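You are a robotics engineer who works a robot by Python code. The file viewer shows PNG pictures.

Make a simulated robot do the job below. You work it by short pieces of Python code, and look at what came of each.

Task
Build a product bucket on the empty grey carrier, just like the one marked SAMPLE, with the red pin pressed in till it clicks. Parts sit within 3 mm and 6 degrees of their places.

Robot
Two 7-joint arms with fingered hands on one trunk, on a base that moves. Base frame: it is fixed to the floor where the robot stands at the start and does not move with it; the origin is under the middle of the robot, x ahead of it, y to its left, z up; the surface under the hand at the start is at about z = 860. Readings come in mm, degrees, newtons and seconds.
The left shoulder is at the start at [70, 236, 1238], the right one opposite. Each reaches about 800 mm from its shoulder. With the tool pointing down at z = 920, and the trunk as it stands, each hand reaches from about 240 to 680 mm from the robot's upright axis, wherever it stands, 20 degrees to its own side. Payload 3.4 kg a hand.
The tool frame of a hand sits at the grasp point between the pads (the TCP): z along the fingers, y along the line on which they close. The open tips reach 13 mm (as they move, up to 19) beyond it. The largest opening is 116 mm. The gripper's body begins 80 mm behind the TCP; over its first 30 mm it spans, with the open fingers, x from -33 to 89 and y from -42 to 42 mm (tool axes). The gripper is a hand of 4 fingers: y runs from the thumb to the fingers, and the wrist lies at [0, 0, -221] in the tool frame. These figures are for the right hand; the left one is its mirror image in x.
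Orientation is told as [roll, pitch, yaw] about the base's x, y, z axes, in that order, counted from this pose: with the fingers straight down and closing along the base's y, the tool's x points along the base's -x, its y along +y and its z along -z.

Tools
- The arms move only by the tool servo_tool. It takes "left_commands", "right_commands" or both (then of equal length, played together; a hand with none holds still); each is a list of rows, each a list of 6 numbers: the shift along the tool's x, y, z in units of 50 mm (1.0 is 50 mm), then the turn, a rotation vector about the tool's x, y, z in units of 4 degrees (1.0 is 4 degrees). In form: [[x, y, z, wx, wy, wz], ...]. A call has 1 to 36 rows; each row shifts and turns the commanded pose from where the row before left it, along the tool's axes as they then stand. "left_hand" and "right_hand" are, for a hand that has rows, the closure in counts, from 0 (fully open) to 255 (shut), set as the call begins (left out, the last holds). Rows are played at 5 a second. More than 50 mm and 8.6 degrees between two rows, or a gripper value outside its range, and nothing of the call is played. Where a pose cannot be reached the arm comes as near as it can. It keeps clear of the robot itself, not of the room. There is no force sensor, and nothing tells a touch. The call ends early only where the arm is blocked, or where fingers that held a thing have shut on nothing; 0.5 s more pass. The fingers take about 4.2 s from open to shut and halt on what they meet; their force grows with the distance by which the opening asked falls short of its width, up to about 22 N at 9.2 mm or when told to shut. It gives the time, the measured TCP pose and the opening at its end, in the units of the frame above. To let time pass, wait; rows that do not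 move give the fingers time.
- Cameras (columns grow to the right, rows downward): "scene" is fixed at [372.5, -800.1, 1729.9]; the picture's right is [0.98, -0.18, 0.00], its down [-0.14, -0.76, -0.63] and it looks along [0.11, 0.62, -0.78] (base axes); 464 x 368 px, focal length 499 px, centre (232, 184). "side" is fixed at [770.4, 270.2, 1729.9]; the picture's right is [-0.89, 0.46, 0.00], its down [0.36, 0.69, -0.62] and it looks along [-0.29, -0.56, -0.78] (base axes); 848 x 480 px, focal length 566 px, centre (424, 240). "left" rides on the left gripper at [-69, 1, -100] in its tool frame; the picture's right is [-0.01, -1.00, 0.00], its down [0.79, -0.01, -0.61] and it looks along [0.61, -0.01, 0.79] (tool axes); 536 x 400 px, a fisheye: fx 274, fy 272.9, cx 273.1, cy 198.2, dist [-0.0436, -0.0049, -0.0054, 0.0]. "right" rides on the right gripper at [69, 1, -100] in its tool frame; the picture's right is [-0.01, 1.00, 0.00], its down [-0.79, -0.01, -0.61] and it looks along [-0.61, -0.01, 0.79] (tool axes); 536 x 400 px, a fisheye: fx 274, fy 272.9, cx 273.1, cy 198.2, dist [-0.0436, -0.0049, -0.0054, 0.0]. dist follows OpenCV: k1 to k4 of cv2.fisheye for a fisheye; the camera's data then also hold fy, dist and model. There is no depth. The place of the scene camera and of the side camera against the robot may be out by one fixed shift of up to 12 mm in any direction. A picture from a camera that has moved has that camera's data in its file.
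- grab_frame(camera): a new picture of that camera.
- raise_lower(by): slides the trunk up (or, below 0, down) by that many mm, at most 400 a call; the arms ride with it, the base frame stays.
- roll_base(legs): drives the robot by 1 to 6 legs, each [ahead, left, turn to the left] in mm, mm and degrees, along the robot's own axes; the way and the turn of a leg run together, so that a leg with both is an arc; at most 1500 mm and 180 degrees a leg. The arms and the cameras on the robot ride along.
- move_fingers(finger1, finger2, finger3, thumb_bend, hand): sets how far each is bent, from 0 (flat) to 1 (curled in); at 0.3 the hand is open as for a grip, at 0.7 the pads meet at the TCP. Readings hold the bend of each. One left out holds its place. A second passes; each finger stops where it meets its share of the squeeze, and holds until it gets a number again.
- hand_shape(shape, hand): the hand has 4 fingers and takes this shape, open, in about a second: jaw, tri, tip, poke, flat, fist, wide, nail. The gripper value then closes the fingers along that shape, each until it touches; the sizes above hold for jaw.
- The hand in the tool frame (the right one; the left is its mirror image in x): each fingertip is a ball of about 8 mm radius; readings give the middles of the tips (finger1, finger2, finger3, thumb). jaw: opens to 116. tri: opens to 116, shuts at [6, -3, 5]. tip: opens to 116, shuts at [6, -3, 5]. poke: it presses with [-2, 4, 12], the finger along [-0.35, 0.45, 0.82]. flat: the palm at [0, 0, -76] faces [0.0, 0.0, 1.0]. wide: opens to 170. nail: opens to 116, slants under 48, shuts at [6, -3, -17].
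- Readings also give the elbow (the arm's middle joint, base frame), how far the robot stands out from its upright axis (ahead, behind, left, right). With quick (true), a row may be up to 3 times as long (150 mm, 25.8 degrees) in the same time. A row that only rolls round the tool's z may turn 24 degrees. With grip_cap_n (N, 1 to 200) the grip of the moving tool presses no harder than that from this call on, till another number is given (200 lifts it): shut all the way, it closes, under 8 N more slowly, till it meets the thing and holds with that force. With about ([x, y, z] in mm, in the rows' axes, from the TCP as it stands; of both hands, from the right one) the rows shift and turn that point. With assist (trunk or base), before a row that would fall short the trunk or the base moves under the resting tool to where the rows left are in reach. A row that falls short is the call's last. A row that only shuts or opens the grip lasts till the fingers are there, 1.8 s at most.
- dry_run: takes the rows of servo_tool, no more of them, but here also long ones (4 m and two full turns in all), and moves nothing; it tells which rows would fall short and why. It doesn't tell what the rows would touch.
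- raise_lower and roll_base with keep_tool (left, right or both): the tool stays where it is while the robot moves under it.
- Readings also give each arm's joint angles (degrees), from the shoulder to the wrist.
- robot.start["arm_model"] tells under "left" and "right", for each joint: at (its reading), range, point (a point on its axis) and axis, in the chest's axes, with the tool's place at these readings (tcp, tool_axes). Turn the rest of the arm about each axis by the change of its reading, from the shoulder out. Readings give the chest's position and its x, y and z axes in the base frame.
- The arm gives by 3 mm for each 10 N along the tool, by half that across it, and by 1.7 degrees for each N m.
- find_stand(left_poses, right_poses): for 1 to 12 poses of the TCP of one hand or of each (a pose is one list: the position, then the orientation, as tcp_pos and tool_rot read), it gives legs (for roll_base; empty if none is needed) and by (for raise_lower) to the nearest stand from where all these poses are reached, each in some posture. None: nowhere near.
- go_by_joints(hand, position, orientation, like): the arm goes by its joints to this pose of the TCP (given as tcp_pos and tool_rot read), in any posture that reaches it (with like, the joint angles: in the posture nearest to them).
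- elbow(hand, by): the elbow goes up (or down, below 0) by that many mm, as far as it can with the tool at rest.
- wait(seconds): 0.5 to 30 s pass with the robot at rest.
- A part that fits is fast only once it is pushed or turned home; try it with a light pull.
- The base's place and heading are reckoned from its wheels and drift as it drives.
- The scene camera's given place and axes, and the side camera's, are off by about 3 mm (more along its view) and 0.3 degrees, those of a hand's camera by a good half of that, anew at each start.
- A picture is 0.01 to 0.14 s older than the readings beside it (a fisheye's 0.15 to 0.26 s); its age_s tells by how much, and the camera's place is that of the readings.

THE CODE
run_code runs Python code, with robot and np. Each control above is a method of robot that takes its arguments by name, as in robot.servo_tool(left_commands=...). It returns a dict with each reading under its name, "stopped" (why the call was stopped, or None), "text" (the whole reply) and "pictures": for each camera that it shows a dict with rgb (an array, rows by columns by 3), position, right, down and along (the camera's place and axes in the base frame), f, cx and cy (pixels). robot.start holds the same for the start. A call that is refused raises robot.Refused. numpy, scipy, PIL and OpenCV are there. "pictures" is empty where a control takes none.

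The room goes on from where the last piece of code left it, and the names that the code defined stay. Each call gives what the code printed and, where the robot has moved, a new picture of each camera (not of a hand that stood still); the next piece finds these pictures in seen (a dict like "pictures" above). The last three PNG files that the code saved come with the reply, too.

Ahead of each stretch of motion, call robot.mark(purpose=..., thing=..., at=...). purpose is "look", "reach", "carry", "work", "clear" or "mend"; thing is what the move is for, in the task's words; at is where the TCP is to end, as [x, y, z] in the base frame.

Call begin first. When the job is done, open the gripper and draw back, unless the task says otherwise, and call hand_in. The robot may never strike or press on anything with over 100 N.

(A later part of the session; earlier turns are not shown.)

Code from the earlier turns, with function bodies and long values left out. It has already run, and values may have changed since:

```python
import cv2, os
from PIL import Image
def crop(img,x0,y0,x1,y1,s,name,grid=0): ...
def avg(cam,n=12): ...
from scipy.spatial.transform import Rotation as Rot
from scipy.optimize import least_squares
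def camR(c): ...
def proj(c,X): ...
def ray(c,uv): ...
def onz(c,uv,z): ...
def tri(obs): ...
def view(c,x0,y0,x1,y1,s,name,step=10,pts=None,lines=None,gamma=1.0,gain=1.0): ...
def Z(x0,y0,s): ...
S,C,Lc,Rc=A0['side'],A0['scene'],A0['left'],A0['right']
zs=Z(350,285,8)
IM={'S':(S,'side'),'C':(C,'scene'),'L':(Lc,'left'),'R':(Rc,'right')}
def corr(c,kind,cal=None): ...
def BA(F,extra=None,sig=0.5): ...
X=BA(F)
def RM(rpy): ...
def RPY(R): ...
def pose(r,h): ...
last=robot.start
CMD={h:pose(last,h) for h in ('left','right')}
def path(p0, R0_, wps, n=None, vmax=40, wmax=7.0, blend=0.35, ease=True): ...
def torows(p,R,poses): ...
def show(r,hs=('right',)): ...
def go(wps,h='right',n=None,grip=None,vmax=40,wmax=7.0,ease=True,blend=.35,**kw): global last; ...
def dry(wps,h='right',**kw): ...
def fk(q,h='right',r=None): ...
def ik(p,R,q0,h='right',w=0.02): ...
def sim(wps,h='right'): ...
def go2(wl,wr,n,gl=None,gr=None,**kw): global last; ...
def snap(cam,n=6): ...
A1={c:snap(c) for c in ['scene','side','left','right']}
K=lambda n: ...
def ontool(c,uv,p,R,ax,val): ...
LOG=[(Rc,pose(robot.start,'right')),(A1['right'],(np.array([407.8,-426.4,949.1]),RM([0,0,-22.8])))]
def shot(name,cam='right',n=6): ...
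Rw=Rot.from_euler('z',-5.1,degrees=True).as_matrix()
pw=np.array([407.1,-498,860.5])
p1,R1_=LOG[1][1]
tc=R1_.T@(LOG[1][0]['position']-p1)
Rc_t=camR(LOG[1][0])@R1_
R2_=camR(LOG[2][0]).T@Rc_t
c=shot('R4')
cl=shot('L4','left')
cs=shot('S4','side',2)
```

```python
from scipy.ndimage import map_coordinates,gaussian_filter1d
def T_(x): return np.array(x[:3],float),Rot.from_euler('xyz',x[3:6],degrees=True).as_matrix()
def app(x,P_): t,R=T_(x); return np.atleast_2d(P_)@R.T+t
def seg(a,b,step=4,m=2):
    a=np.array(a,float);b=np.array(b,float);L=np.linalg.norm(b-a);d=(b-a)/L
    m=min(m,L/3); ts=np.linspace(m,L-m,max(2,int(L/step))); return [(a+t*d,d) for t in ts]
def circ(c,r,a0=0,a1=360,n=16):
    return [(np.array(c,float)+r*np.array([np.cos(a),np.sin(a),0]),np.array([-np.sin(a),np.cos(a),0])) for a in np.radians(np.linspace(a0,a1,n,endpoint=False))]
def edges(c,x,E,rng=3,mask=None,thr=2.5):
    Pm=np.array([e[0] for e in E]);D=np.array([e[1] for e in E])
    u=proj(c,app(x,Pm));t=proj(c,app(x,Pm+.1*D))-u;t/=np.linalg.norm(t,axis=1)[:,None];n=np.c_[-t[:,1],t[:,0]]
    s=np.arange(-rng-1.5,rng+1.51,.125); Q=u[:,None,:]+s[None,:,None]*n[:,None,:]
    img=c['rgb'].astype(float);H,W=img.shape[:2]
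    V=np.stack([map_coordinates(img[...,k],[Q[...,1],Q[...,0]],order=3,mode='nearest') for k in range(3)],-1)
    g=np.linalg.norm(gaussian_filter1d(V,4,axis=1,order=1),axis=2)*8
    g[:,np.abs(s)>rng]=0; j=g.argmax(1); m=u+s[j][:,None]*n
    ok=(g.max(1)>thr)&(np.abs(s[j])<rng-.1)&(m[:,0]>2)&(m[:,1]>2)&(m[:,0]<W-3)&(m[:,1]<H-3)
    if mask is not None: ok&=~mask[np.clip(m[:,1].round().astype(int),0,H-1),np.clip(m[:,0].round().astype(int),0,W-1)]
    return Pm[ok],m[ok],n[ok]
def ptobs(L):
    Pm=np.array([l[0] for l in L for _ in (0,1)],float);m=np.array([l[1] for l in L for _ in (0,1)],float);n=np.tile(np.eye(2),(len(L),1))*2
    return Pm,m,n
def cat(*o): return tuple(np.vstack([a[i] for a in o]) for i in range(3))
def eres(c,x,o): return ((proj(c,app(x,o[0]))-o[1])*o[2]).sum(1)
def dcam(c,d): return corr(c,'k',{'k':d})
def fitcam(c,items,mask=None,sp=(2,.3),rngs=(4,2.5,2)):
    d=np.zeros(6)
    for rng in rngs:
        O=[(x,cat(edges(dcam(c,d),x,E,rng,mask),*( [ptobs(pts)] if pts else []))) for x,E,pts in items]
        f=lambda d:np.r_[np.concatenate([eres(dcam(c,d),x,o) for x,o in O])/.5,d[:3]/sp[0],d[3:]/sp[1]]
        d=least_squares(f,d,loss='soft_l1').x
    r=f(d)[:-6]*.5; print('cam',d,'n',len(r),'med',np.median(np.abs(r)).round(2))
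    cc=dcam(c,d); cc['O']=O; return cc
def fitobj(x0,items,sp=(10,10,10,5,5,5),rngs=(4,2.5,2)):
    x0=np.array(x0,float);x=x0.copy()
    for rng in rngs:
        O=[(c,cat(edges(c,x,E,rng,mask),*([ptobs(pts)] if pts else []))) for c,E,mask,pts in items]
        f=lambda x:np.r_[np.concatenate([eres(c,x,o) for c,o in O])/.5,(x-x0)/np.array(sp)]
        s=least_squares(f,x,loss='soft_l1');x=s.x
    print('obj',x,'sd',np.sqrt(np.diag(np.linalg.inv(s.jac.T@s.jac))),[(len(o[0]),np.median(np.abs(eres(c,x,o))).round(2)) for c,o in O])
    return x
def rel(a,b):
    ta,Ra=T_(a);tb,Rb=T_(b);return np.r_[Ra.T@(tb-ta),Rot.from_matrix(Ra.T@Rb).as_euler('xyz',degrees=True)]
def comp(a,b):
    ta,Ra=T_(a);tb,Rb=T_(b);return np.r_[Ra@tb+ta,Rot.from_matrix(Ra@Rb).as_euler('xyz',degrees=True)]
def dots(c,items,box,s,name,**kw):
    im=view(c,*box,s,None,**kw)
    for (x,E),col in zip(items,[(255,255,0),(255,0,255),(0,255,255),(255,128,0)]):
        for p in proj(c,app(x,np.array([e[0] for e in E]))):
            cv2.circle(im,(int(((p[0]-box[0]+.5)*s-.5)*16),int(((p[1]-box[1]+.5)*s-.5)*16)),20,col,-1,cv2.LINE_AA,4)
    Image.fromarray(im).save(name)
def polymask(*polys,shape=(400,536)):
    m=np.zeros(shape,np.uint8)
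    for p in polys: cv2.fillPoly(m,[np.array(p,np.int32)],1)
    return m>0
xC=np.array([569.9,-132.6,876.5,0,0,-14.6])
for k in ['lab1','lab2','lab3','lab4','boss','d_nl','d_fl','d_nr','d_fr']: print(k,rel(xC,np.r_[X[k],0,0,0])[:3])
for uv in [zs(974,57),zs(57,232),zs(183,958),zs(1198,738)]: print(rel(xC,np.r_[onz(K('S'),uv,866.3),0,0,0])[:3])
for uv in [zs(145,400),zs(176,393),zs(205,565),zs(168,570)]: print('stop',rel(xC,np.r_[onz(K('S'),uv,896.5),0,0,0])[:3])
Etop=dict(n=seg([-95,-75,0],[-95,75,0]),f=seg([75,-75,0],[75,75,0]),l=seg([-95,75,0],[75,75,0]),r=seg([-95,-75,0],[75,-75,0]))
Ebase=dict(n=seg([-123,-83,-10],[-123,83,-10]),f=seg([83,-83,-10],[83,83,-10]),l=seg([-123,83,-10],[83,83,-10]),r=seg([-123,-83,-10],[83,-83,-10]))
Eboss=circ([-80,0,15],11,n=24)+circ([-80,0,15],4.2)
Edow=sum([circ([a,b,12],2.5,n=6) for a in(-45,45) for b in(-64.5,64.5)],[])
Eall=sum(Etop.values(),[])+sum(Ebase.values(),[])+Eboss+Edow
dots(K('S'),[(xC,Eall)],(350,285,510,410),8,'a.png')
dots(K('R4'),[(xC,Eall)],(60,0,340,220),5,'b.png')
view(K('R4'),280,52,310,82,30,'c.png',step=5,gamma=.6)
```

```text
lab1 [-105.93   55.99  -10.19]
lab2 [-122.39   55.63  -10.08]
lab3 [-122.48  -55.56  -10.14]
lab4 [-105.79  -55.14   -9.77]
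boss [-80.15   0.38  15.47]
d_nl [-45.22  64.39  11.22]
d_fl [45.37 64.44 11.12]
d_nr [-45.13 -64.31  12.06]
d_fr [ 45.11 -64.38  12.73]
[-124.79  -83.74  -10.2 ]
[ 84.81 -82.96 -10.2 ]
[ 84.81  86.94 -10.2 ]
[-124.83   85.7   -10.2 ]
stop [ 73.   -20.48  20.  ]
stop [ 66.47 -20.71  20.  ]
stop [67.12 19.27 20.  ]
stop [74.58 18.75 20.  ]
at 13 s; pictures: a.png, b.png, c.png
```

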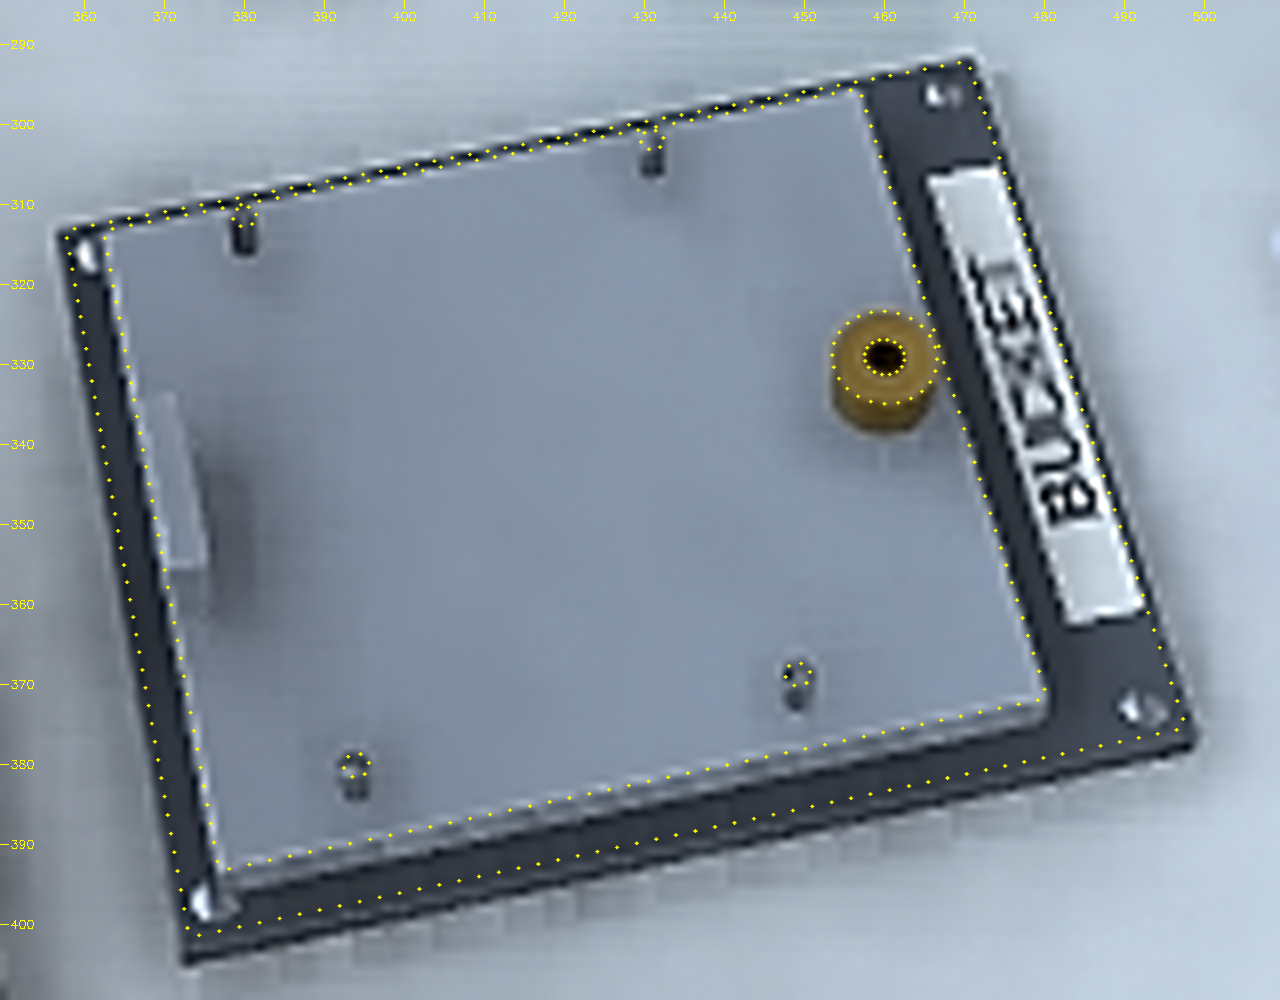

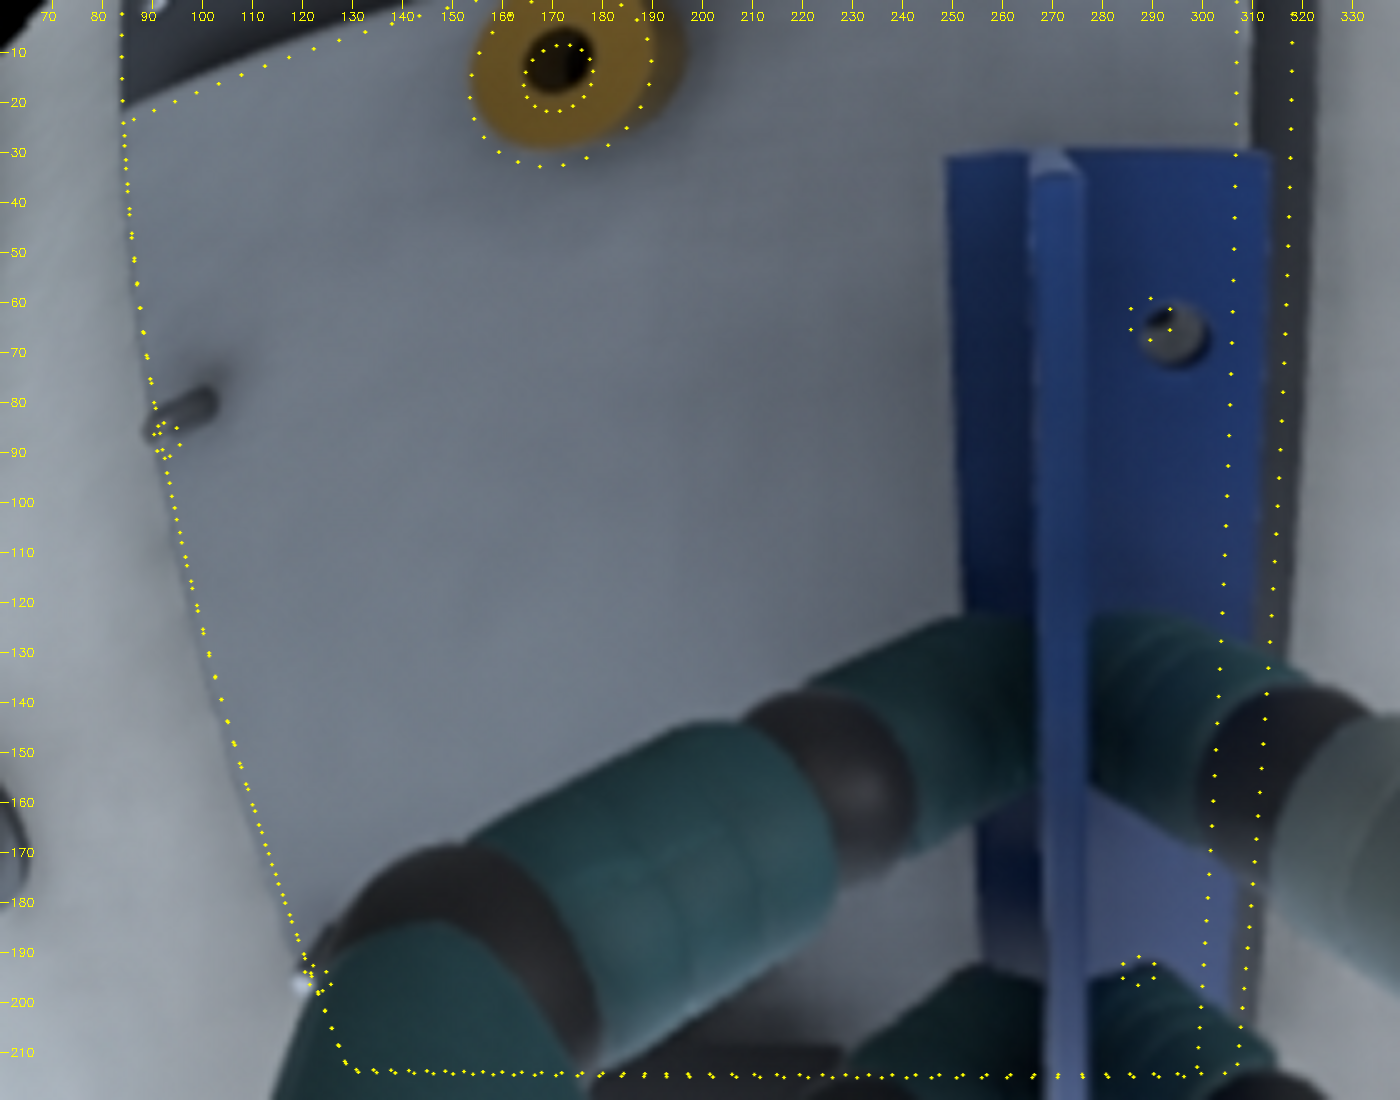

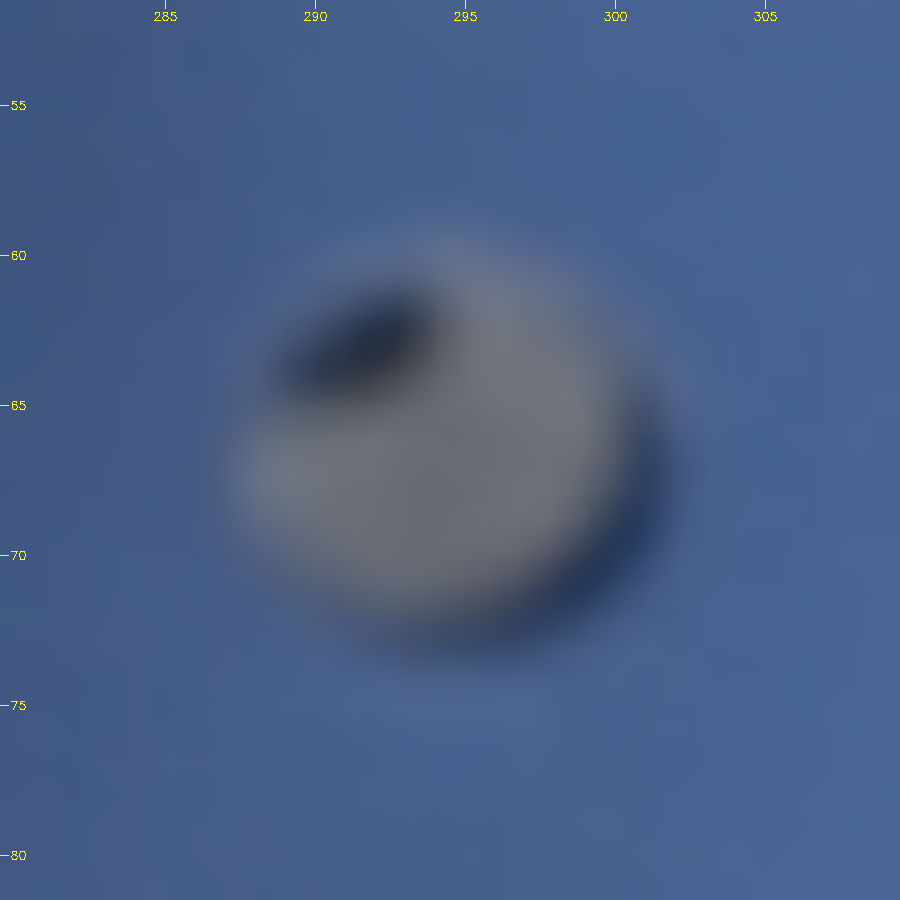

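```python
HW=74.7;BW=84.7
Etop=dict(n=seg([-95,-HW,0],[-95,HW,0]),f=seg([75,-HW,0],[75,HW,0]),l=seg([-95,HW,0],[75,HW,0]),r=seg([-95,-HW,0],[75,-HW,0]))
def rect(x0,x1,y0,y1,z,step=4): return dict(n=seg([x0,y0,z],[x0,y1,z],step),f=seg([x1,y0,z],[x1,y1,z],step),l=seg([x0,y1,z],[x1,y1,z],step),r=seg([x0,y0,z],[x1,y0,z],step))
Ebase=rect(-125,85,-BW,BW,-10);Ebot=rect(-125,85,-BW,BW,-16);Elab=rect(-122.4,-105.8,-55.5,55.5,-10)
Ehole=circ([-80,0,15.3],4.2)
def wallE(s):
    # s=+1: foot on +y
    return dict(tf=seg([-65,1.5*s,60],[65,1.5*s,60]),tb=seg([-65,-1.5*s,60],[65,-1.5*s,60]),
      foot=seg([-65,21.5*s,4.5],[65,21.5*s,4.5]),foot0=seg([-65,21.5*s,0],[65,21.5*s,0]),rib=seg([-65,-8.5*s,23.5],[65,-8.5*s,23.5]),rib0=seg([-65,-8.5*s,0],[65,-8.5*s,0]),
      nf=seg([-65,3*s,4.5],[-65,21.5*s,4.5],2),nr=seg([-65,-2*s,23.5],[-65,-8.5*s,23.5],2,1),
      ff=seg([65,3*s,4.5],[65,21.5*s,4.5],2),fr=seg([65,-2*s,23.5],[65,-8.5*s,23.5],2,1),ft=seg([65,-1,60],[65,1,60],.5),nt=seg([-65,-1,60],[-65,1,60],.5),
      hn=circ([-45,12.5*s,4.5],3.5),hf=circ([45,12.5*s,4.5],3.5),
      vnf=seg([-65,1.5*s,5],[-65,1.5*s,60]),vnb=seg([-65,-1.5*s,26],[-65,-1.5*s,60]),vff=seg([65,1.5*s,5],[65,1.5*s,60]),vfb=seg([65,-1.5*s,26],[65,-1.5*s,60]))
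def pick(D,ks): return sum([D[k] for k in ks.split()],[])
mfing=polymask([(90,300),(118,200),(124,176),(145,164),(215,132),(255,118),(264,118),(264,162),(225,186),(183,216),(183,240),(222,212),(255,188),(267,188),(267,230),(205,285),(205,400),(60,400)],
 [(279,118),(297,118),(345,138),(410,158),(445,300),(480,400),(335,400),(335,285),(279,230),(279,188),(295,188),(358,232),(358,212),(279,162)],[(60,330),(480,330),(480,400),(60,400)])
Estop=seg([66.5,-10,0],[66.5,20,0])
cR=fitcam(K('R4'),[(xC,pick(Etop,'n l r')+Ebase['l']+Ehole+circ([-80,0,15.3],11,-130,30,12),[([-45,-64.4,12.5],(91.3,85.3)),([45,-64.4,13],(120,196))])],mfing,rngs=(5,2.5,2))
cS=fitcam(K('S'),[(xC,pick(Etop,'n f')+pick(Ebase,'n f')+Ebot['l']+pick(Elab,'n f l r')+Ehole,None)],rngs=(1.5,1.5))
cC=fitcam(K('C'),[(xC,pick(Etop,'n')+pick(Ebase,'n f')+Ebot['r']+pick(Elab,'n f l r')+Ehole,None)],rngs=(1.5,1.5))
cL=fitcam(K('L1'),[(xC,Ebot['l']+Ebot['n']+pick(Etop,'n')+pick(Elab,'n f l r')+circ([-80,0,0],11,50,150,5),[([-45,64.4,7],(309,115.5)),([45,64.4,7],(366.5,128.5)),([-45,-64.4,7],(263.4,140.5)),([45,-64.4,7],(313.4,146.8))])],rngs=(4,2.5,2))
def withimg(c,n): d=dict(c); d['rgb']=IM[n][0]['rgb']; return d
W=wallE(1)
x0=comp(xC,[1,52,22,0,0,0])
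iR=(cR,pick(W,'tf tb foot rib nf nr fr ft nt'),mfing,[([-45,12.5,4.5],(294.6,66.6))])
iL=(withimg(cL,'L4'),pick(W,'foot0 tb vnb vff'),None,None)
iS=(withimg(cS,'S4'),pick(W,'foot0 vnf vff nf ff'),None,None)
xW=fitobj(x0,[iR]);print(rel(xC,xW))
xW=fitobj(x0,[iR,iL,iS]);print(rel(xC,xW)); print(app(rel(xC,xW),[[-45,12.5,0],[45,12.5,0]]))
Edow=sum([circ([a,b,z],2.5,n=8) for a in(-45,45) for b in(-64.4,64.4) for z in (0,12)],[])
Eall=sum(Etop.values(),[])+sum(Ebase.values(),[])+Eboss+Edow+Estop
dots(cR,[(xC,Eall),(xW,sum(W.values(),[]))],(70,0,340,310),4,'a.png')
dots(iL[0],[(xC,Eall),(xW,sum(W.values(),[]))],(205,70,420,200),6,'b.png')
dots(cR,[(xC,Eall),(xW,sum(W.values(),[]))],(240,20,330,100),13,'c.png',gamma=.7)
```

```text
cam [-2.81  0.49  3.56  0.4   0.71  0.  ] n 109 med 0.24
cam [ 0.5  -0.62  1.87  0.01  0.    0.19] n 266 med 0.16
cam [-0.3  -0.96 -1.39 -0.01  0.01 -0.22] n 248 med 0.14
cam [-2.21 -0.98  9.79  0.19  0.47  0.42] n 204 med 0.15
obj [583.78 -81.94 899.05  -0.98   0.76 -14.16] sd [0.1  0.07 0.18 0.07 0.11 0.04] [(119, np.float64(0.22))]
[ 0.67 52.52 22.55 -0.98  0.76  0.44]
obj [584.12 -82.04 898.04  -0.99  -0.51 -14.16] sd [0.08 0.07 0.13 0.08 0.13 0.05] [(118, np.float64(0.37)), (51, np.float64(0.65)), (76, np.float64(0.47))]
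[ 1.02 52.51 21.54 -0.99 -0.51  0.44]
[[-44.07  64.67  20.92]
 [ 45.92  65.35  21.73]]
at 13 s; pictures: a.png, b.png, c.png
```

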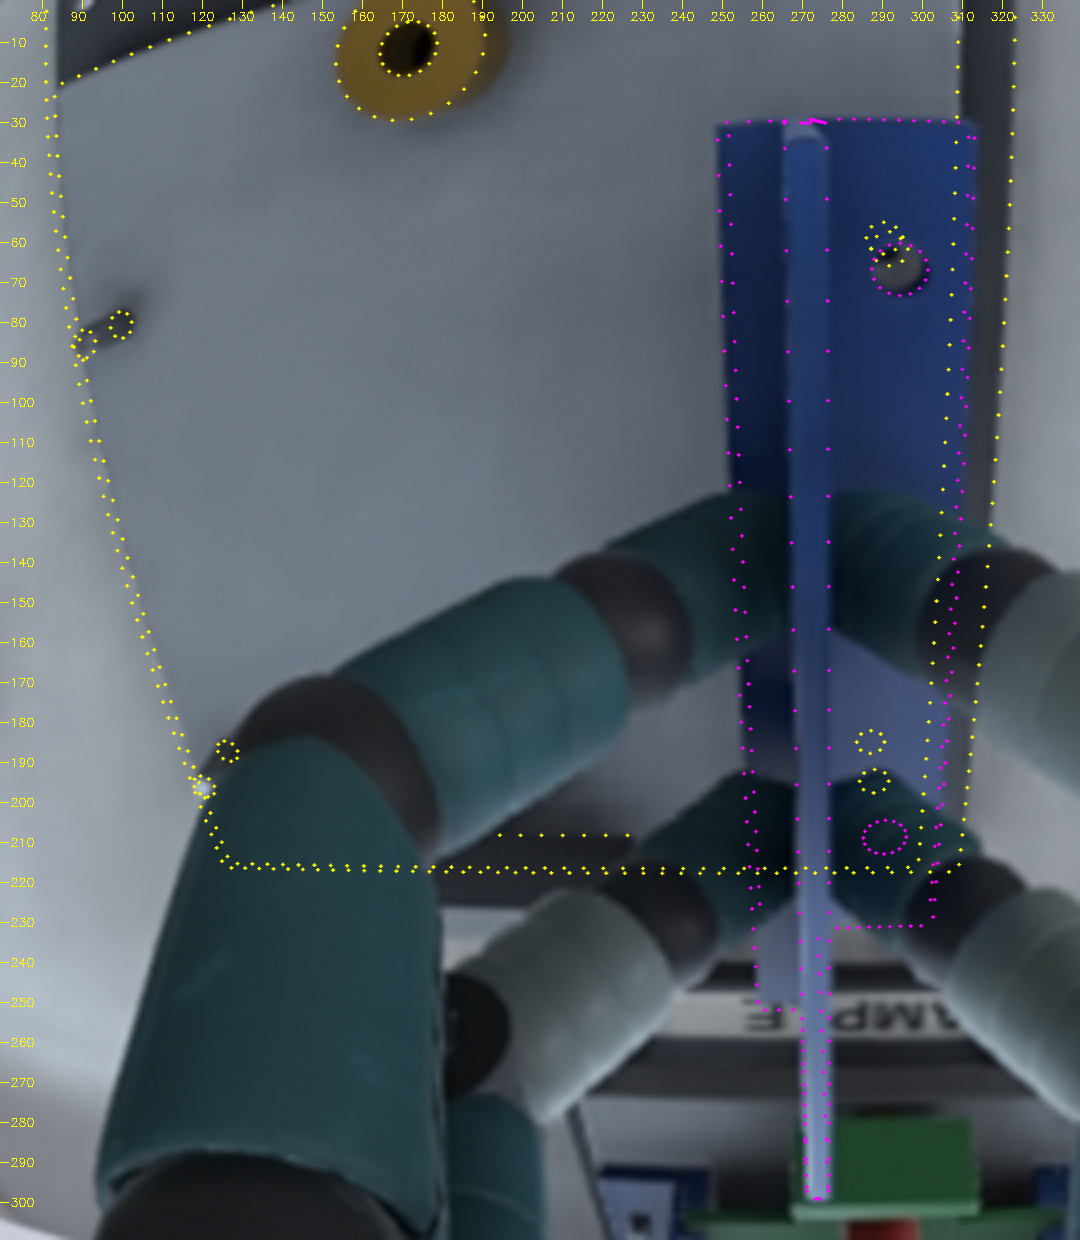

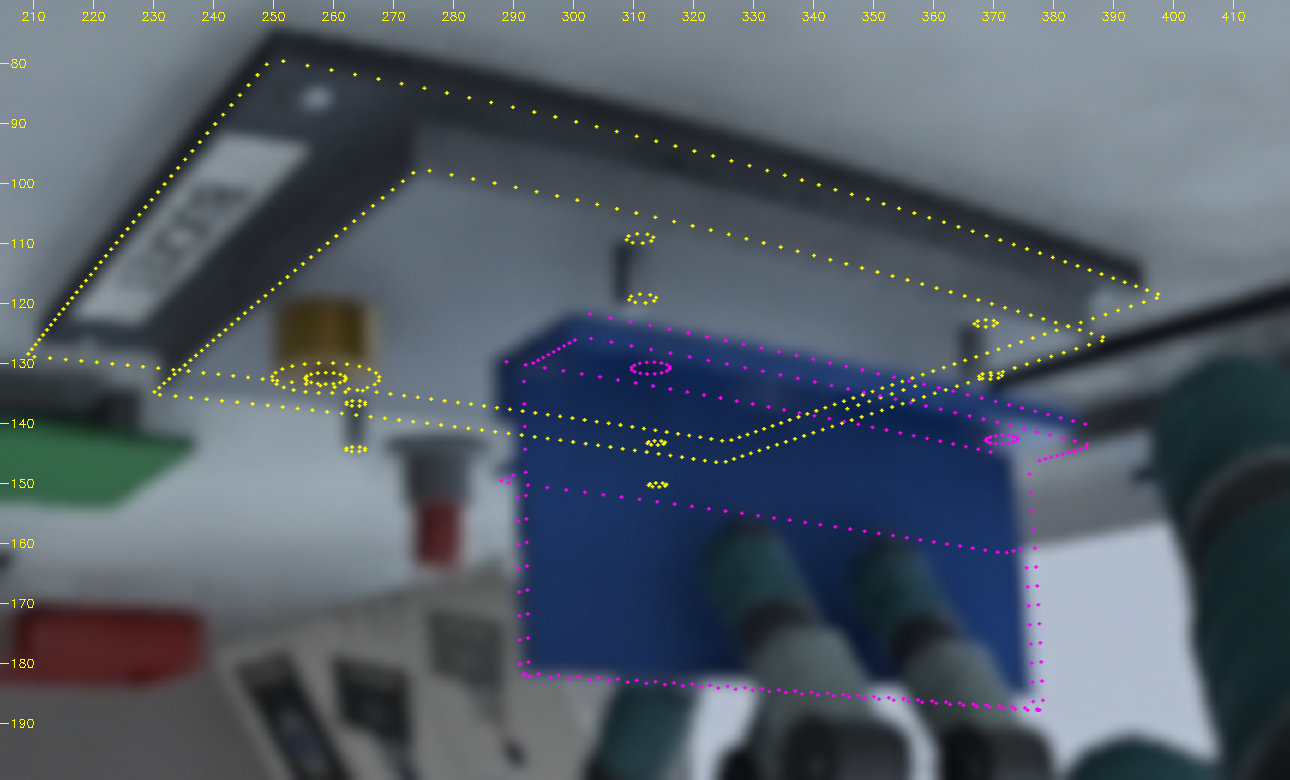

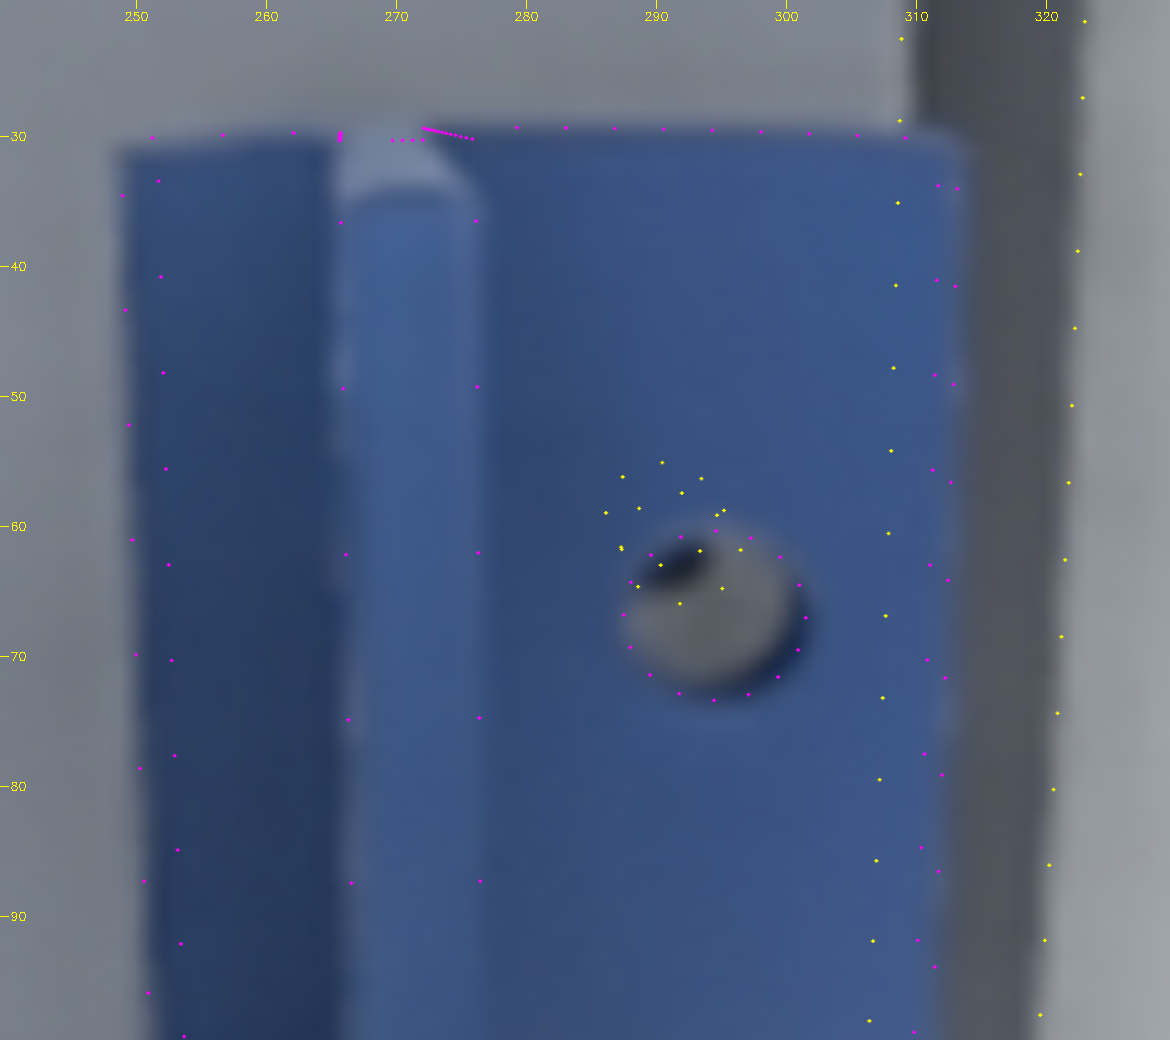

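```python
def carry(xnow,xgoal,base=None):
    p,R=base or CMD['right']; t0,Ra=T_(xnow); t1,Rb=T_(xgoal); D=Rb@Ra.T
    return (t1+D@(p-t0),D@R)
xn=comp(xC,[0.85,52.55,22.0,-1.0,0,0.42]); B0=CMD['right']
w=[carry(xn,comp(xC,[0,51.9,z,0,0,0])) for z in (17,6)]
print([(a,RPY(b)) for a,b in w])
go(w,n=5)
c=shot('R5'); cl=shot('L5','left')
view(c,240,20,330,100,12,'a.png',gamma=.7)
view(cl,240,70,420,210,7,'b.png')
```

```text
[(array([581.81, -83.56, 937.98]), array([  1.  ,   0.01, -15.02])), (array([581.81, -83.56, 926.98]), array([  1.  ,   0.01, -15.02]))]
t 14.6 stopped None chest [0.9, -0.2, 1236.9] base [-0.2, -1.6, -0.1]
right [580.9, -84.0, 935.7] [1.2, -0.4, -14.9] w 1.2 | cmd [581.81 -83.56 926.98] [  1.     0.01 -15.02] | q [63.6, 8.1, -54.7, 56.3, 51.3, -97.2, -38.2] elbow [324.0, -251.4, 1132.2]
   tips [[19.0, 6.6, 3.7], [-18.6, 6.0, 3.6], [-19.2, -6.4, 4.1], [18.7, -5.7, 2.6]] [0.71, 0.71, 0.71, 0.73]
at 15 s; pictures: scene, right, side, a.png, b.png
```

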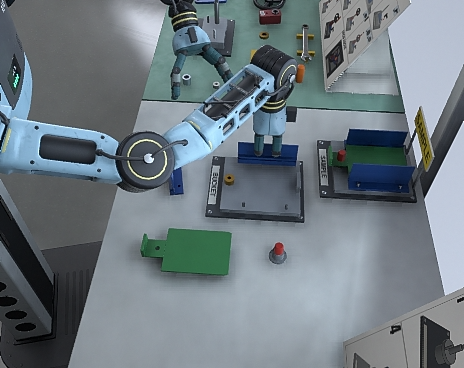

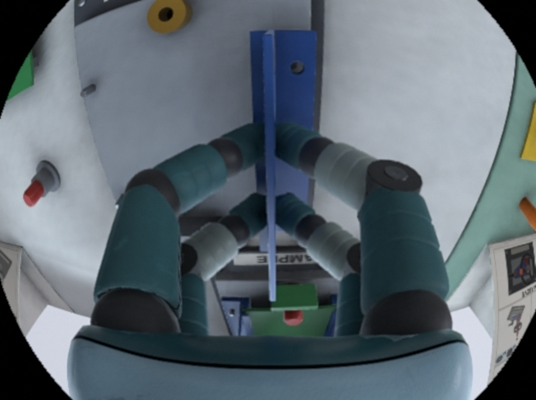

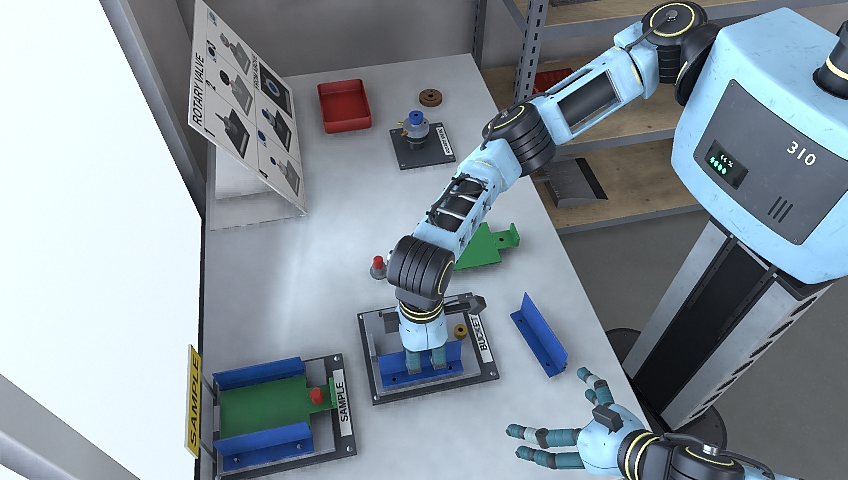

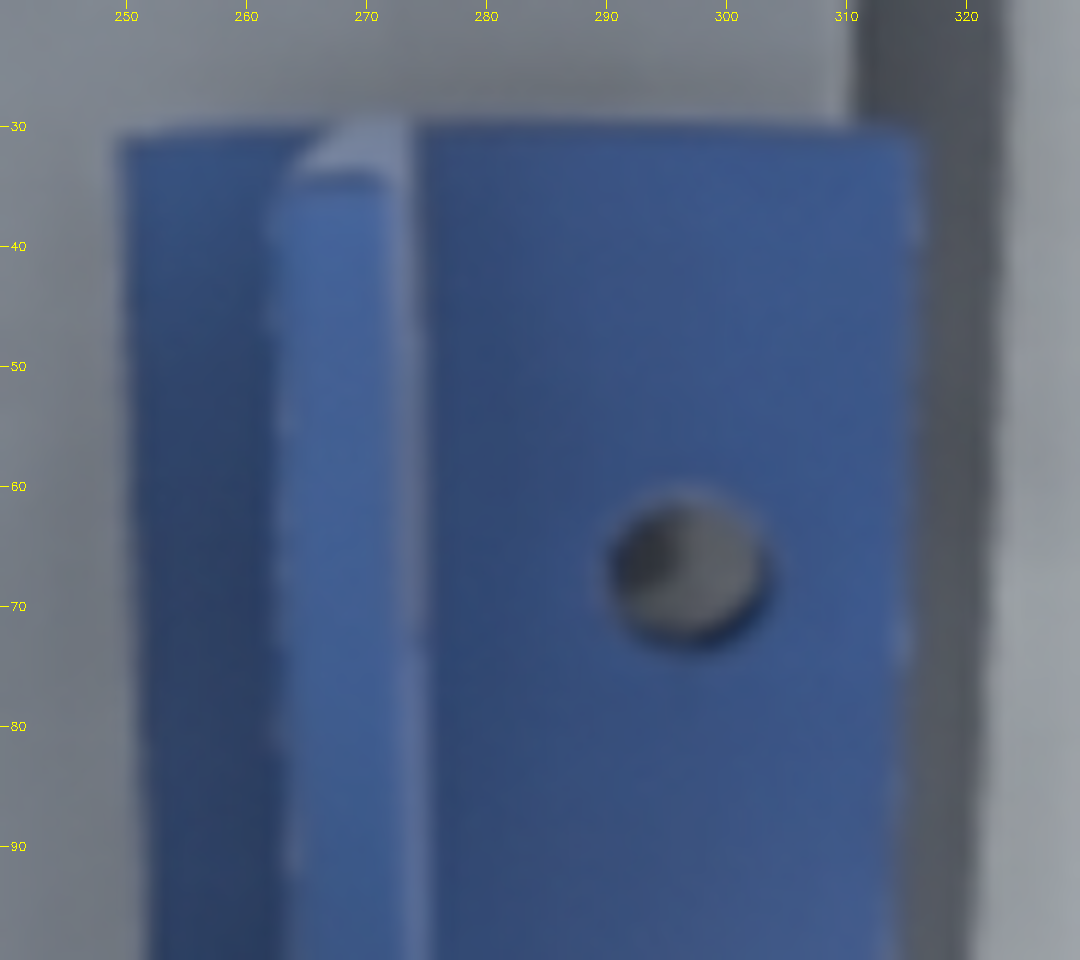

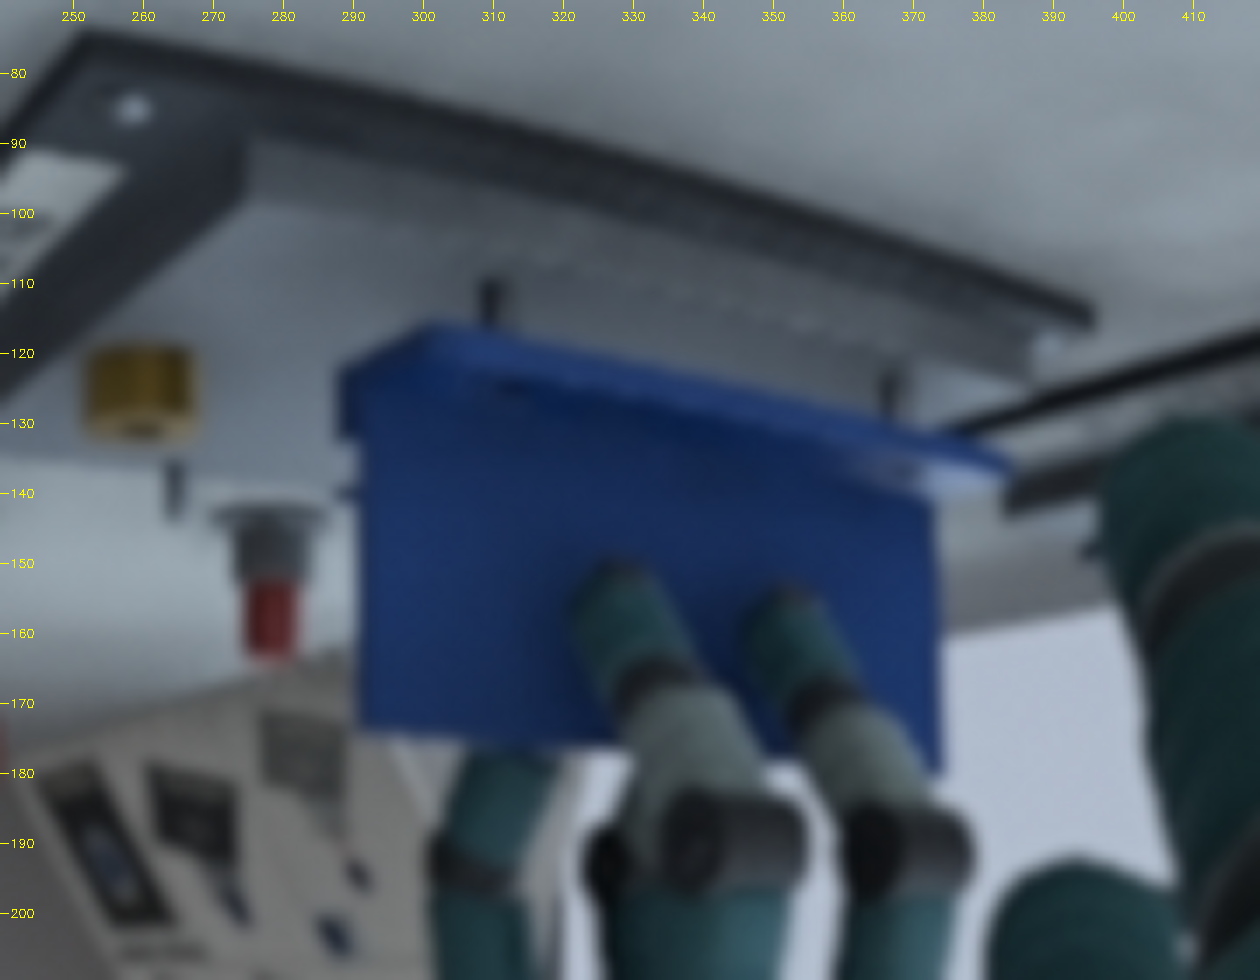

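```python
def stretch(c,box,s,name=None,lo=None,hi=None,step=5):
    x0,y0,x1,y1=box; im=c['rgb'].astype(float); sub=im[y0:y1,x0:x1]
    lo=sub.min() if lo is None else lo; hi=sub.max() if hi is None else hi
    d=dict(c); d['rgb']=np.clip((im-lo)/(hi-lo),0,1)*255
    return view(d,*box,s,name,step=step)
c5=K('R5');c4=K('R4')
Image.fromarray(np.vstack([np.hstack([stretch(c4,(282,54,310,82),16),stretch(c5,(282,54,310,82),16),stretch(K('R3'),(282,54,310,82),16)]),
 np.hstack([stretch(c4,(82,68,110,96),16),stretch(c5,(74,76,102,104),16),stretch(c5,(104,190,132,218),16)])])).save('a.png')
cR5=fitcam(dcam(c5,np.array([-2,.5,3,.3,.5,0])),[(xC,pick(Etop,'n l r')+Ebase['l']+Ehole+circ([-80,0,15.3],11,-180,30,16)+Elab['f'],None)],mfing,rngs=(5,2.5,2))
iR=(cR5,pick(W,'tf tb foot rib nf nr fr ft nt'),mfing,[([-45,12.5,4.5],(296.7,67.2))])
xW=fitobj(comp(xC,[0,52.5,14,1,0,0]),[iR]);print(rel(xC,xW)); print(app(rel(xC,xW),[[-45,12.5,0],[45,12.5,0]]))
dots(cR5,[(xC,Eall),(xW,sum(W.values(),[]))],(60,0,340,310),4,'b.png')
dots(cR5,[(xC,Eall),(xW,sum(W.values(),[]))],(240,20,330,100),13,'c.png',gamma=.7)
```

```text
cam [ 0.41 -1.12 -0.83 -0.16  0.13  0.44] n 105 med 0.23
obj [583.08 -81.52 893.1    2.28   0.09 -14.9 ] sd [0.1  0.07 0.18 0.08 0.11 0.05] [(112, np.float64(0.31))]
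[-0.12 52.75 16.6   2.28  0.09 -0.3 ]
[[-45.05  65.48  17.17]
 [ 44.95  65.    17.03]]
at 15 s; pictures: a.png, b.png, c.png
```

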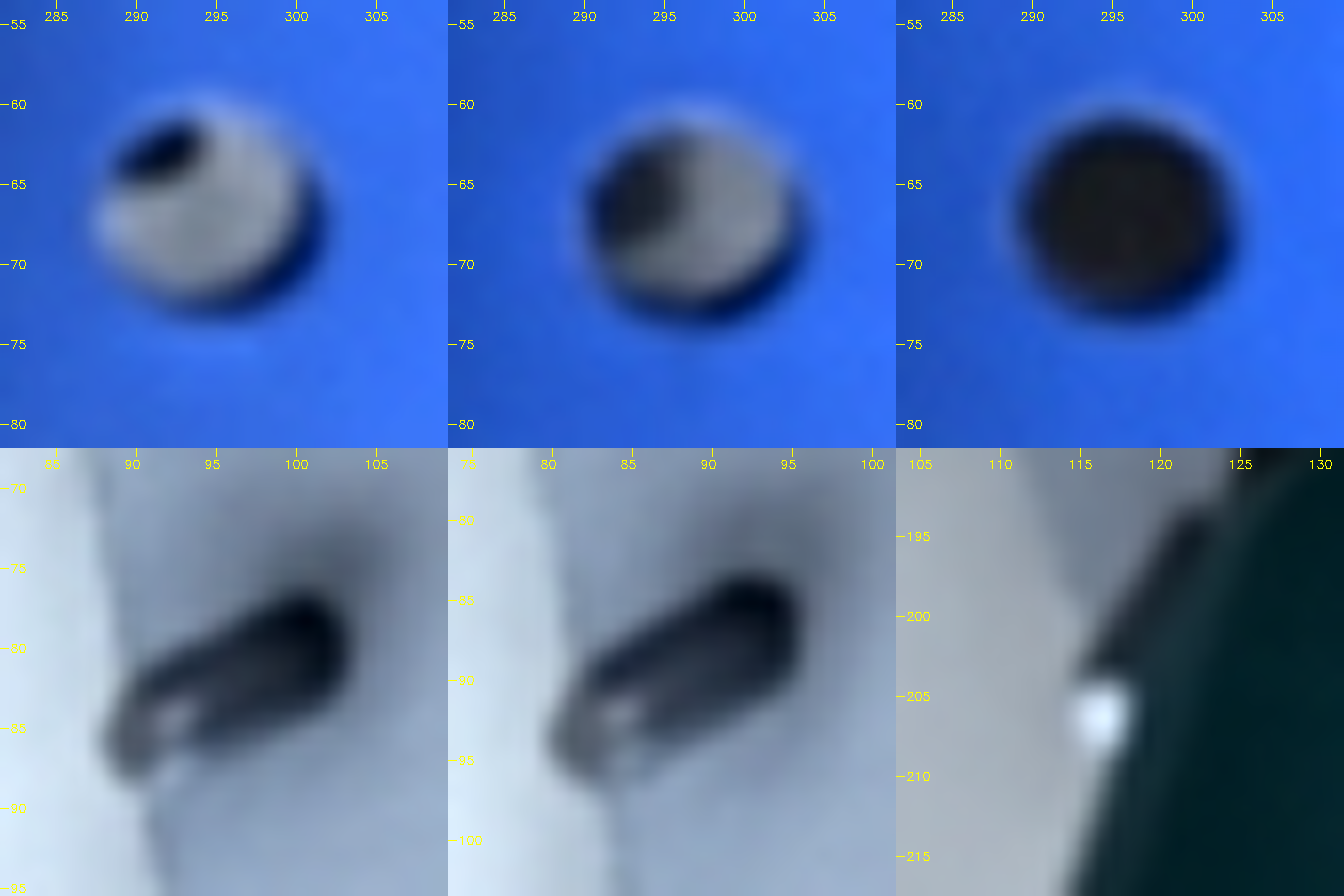

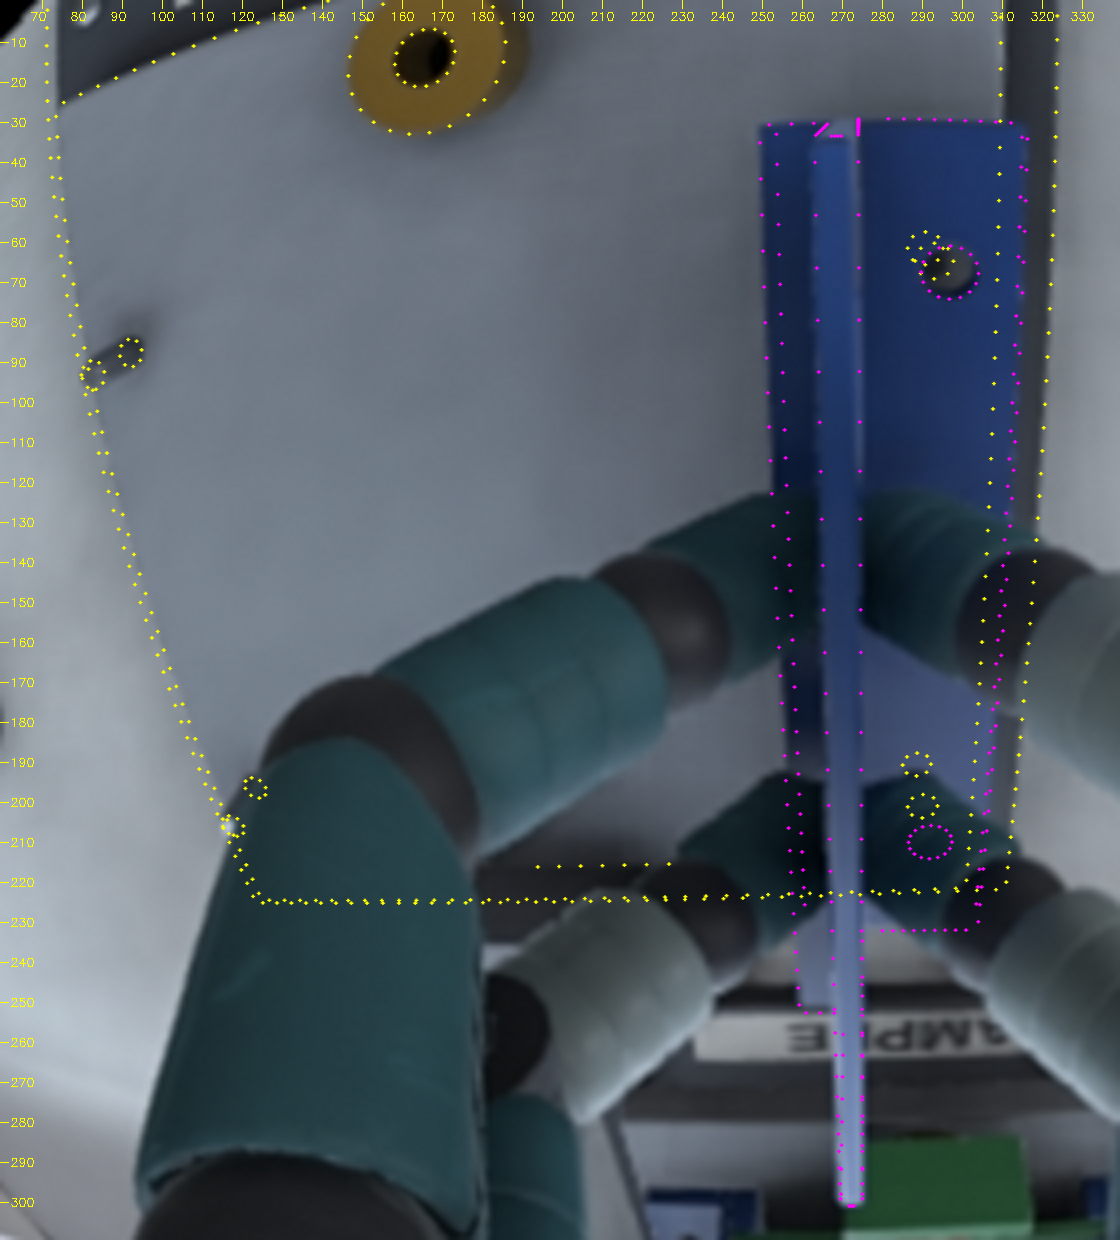

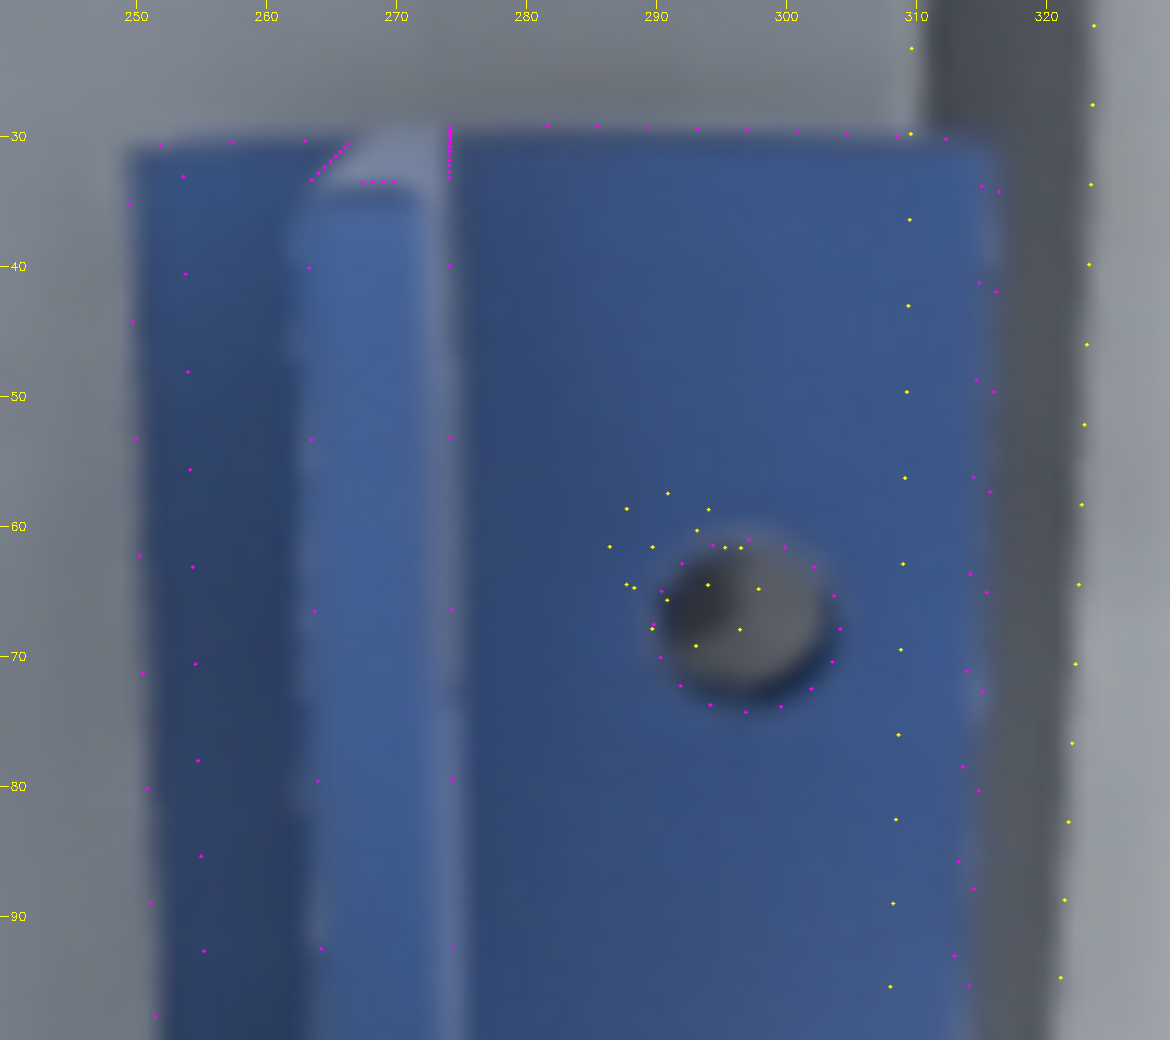

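```python
U=np.array([np.cos(np.radians(-14.6)),np.sin(np.radians(-14.6)),0]);V=np.array([-U[1],U[0],0]);EZ=np.array([0,0,1.])
robot.mark(purpose='mend',thing='first blue side wall',at=[581.6,-84.4,937.5])
p,R=CMD['right']; p=p-0.9*V; p[2]=937.5
go([(p,[1.0,0,-14.9])],n=3)
c6=shot('R6')
def holec(c,uv,r=6.9):
    uv=np.array(uv,float)
    for it in range(3):
        pts=[]
        for a in np.radians(np.arange(0,360,15)):
            d=np.array([np.cos(a),np.sin(a)]);s=np.arange(r-3,r+3.5,.1);Q=uv+s[:,None]*d
            im=c['rgb'].astype(float); v=map_coordinates(im[...,2]-im[...,0],[Q[:,1],Q[:,0]],order=1)
            v=(v-v[0])/(v[-1]-v[0]); pts.append(Q[np.argmax(v>.5)])
        pts=np.array(pts);o=least_squares(lambda x:np.linalg.norm(pts-x[:2],axis=1)-x[2],np.r_[uv,r]).x;uv=o[:2]
    return o
h=holec(c6,(295.5,67));print(h)
cR6=fitcam(dcam(c6,np.array([-2,0,2.5,.3,.5,0])),[(xC,pick(Etop,'n l r')+Ebase['l']+Ehole+circ([-80,0,15.3],11,-180,30,16)+Elab['f'],None)],mfing,rngs=(5,2.5,2))
iR=(cR6,pick(W,'tf tb foot rib nf nr fr ft nt'),mfing,[([-45,12.5,4.5],h[:2])])
xW=fitobj(comp(xC,[0,52,17,0,0,0]),[iR]);print(rel(xC,xW)); print(app(rel(xC,xW),[[-45,12.5,0],[45,12.5,0]]))
Image.fromarray(np.hstack([stretch(c4,(282,54,310,82),16),stretch(c5,(282,54,310,82),16),stretch(c6,(282,54,310,82),16)])).save('a.png')
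```

```text
t 16.2 stopped None chest [2.9, -0.0, 1237.0] base [-0.2, -1.6, -0.1]
right [583.0, -84.8, 936.8] [0.9, 0.0, -14.9] w 1.8 | cmd [581.59 -84.43 937.5 ] [  1.    0.  -14.9] | q [63.6, 8.7, -54.5, 57.5, 51.6, -98.1, -37.9] elbow [320.7, -255.0, 1131.6]
   tips [[19.0, 6.6, 3.7], [-18.6, 6.0, 3.6], [-19.2, -6.4, 4.1], [18.7, -5.7, 2.6]] [0.71, 0.71, 0.71, 0.73]
[297.25  67.13   6.53]
cam [ 0.69 -0.46  0.3  -0.02  0.27  0.61] n 105 med 0.17
obj [582.98 -83.67 897.49  -1.14  -0.58 -14.98] sd [0.11 0.09 0.28 0.1  0.13 0.06] [(92, np.float64(0.59))]
[ 0.32 50.65 20.99 -1.14 -0.58 -0.38]
[[-44.59  63.44  20.29]
 [ 45.41  62.85  21.2 ]]
at 16 s; pictures: scene, side, a.png
```

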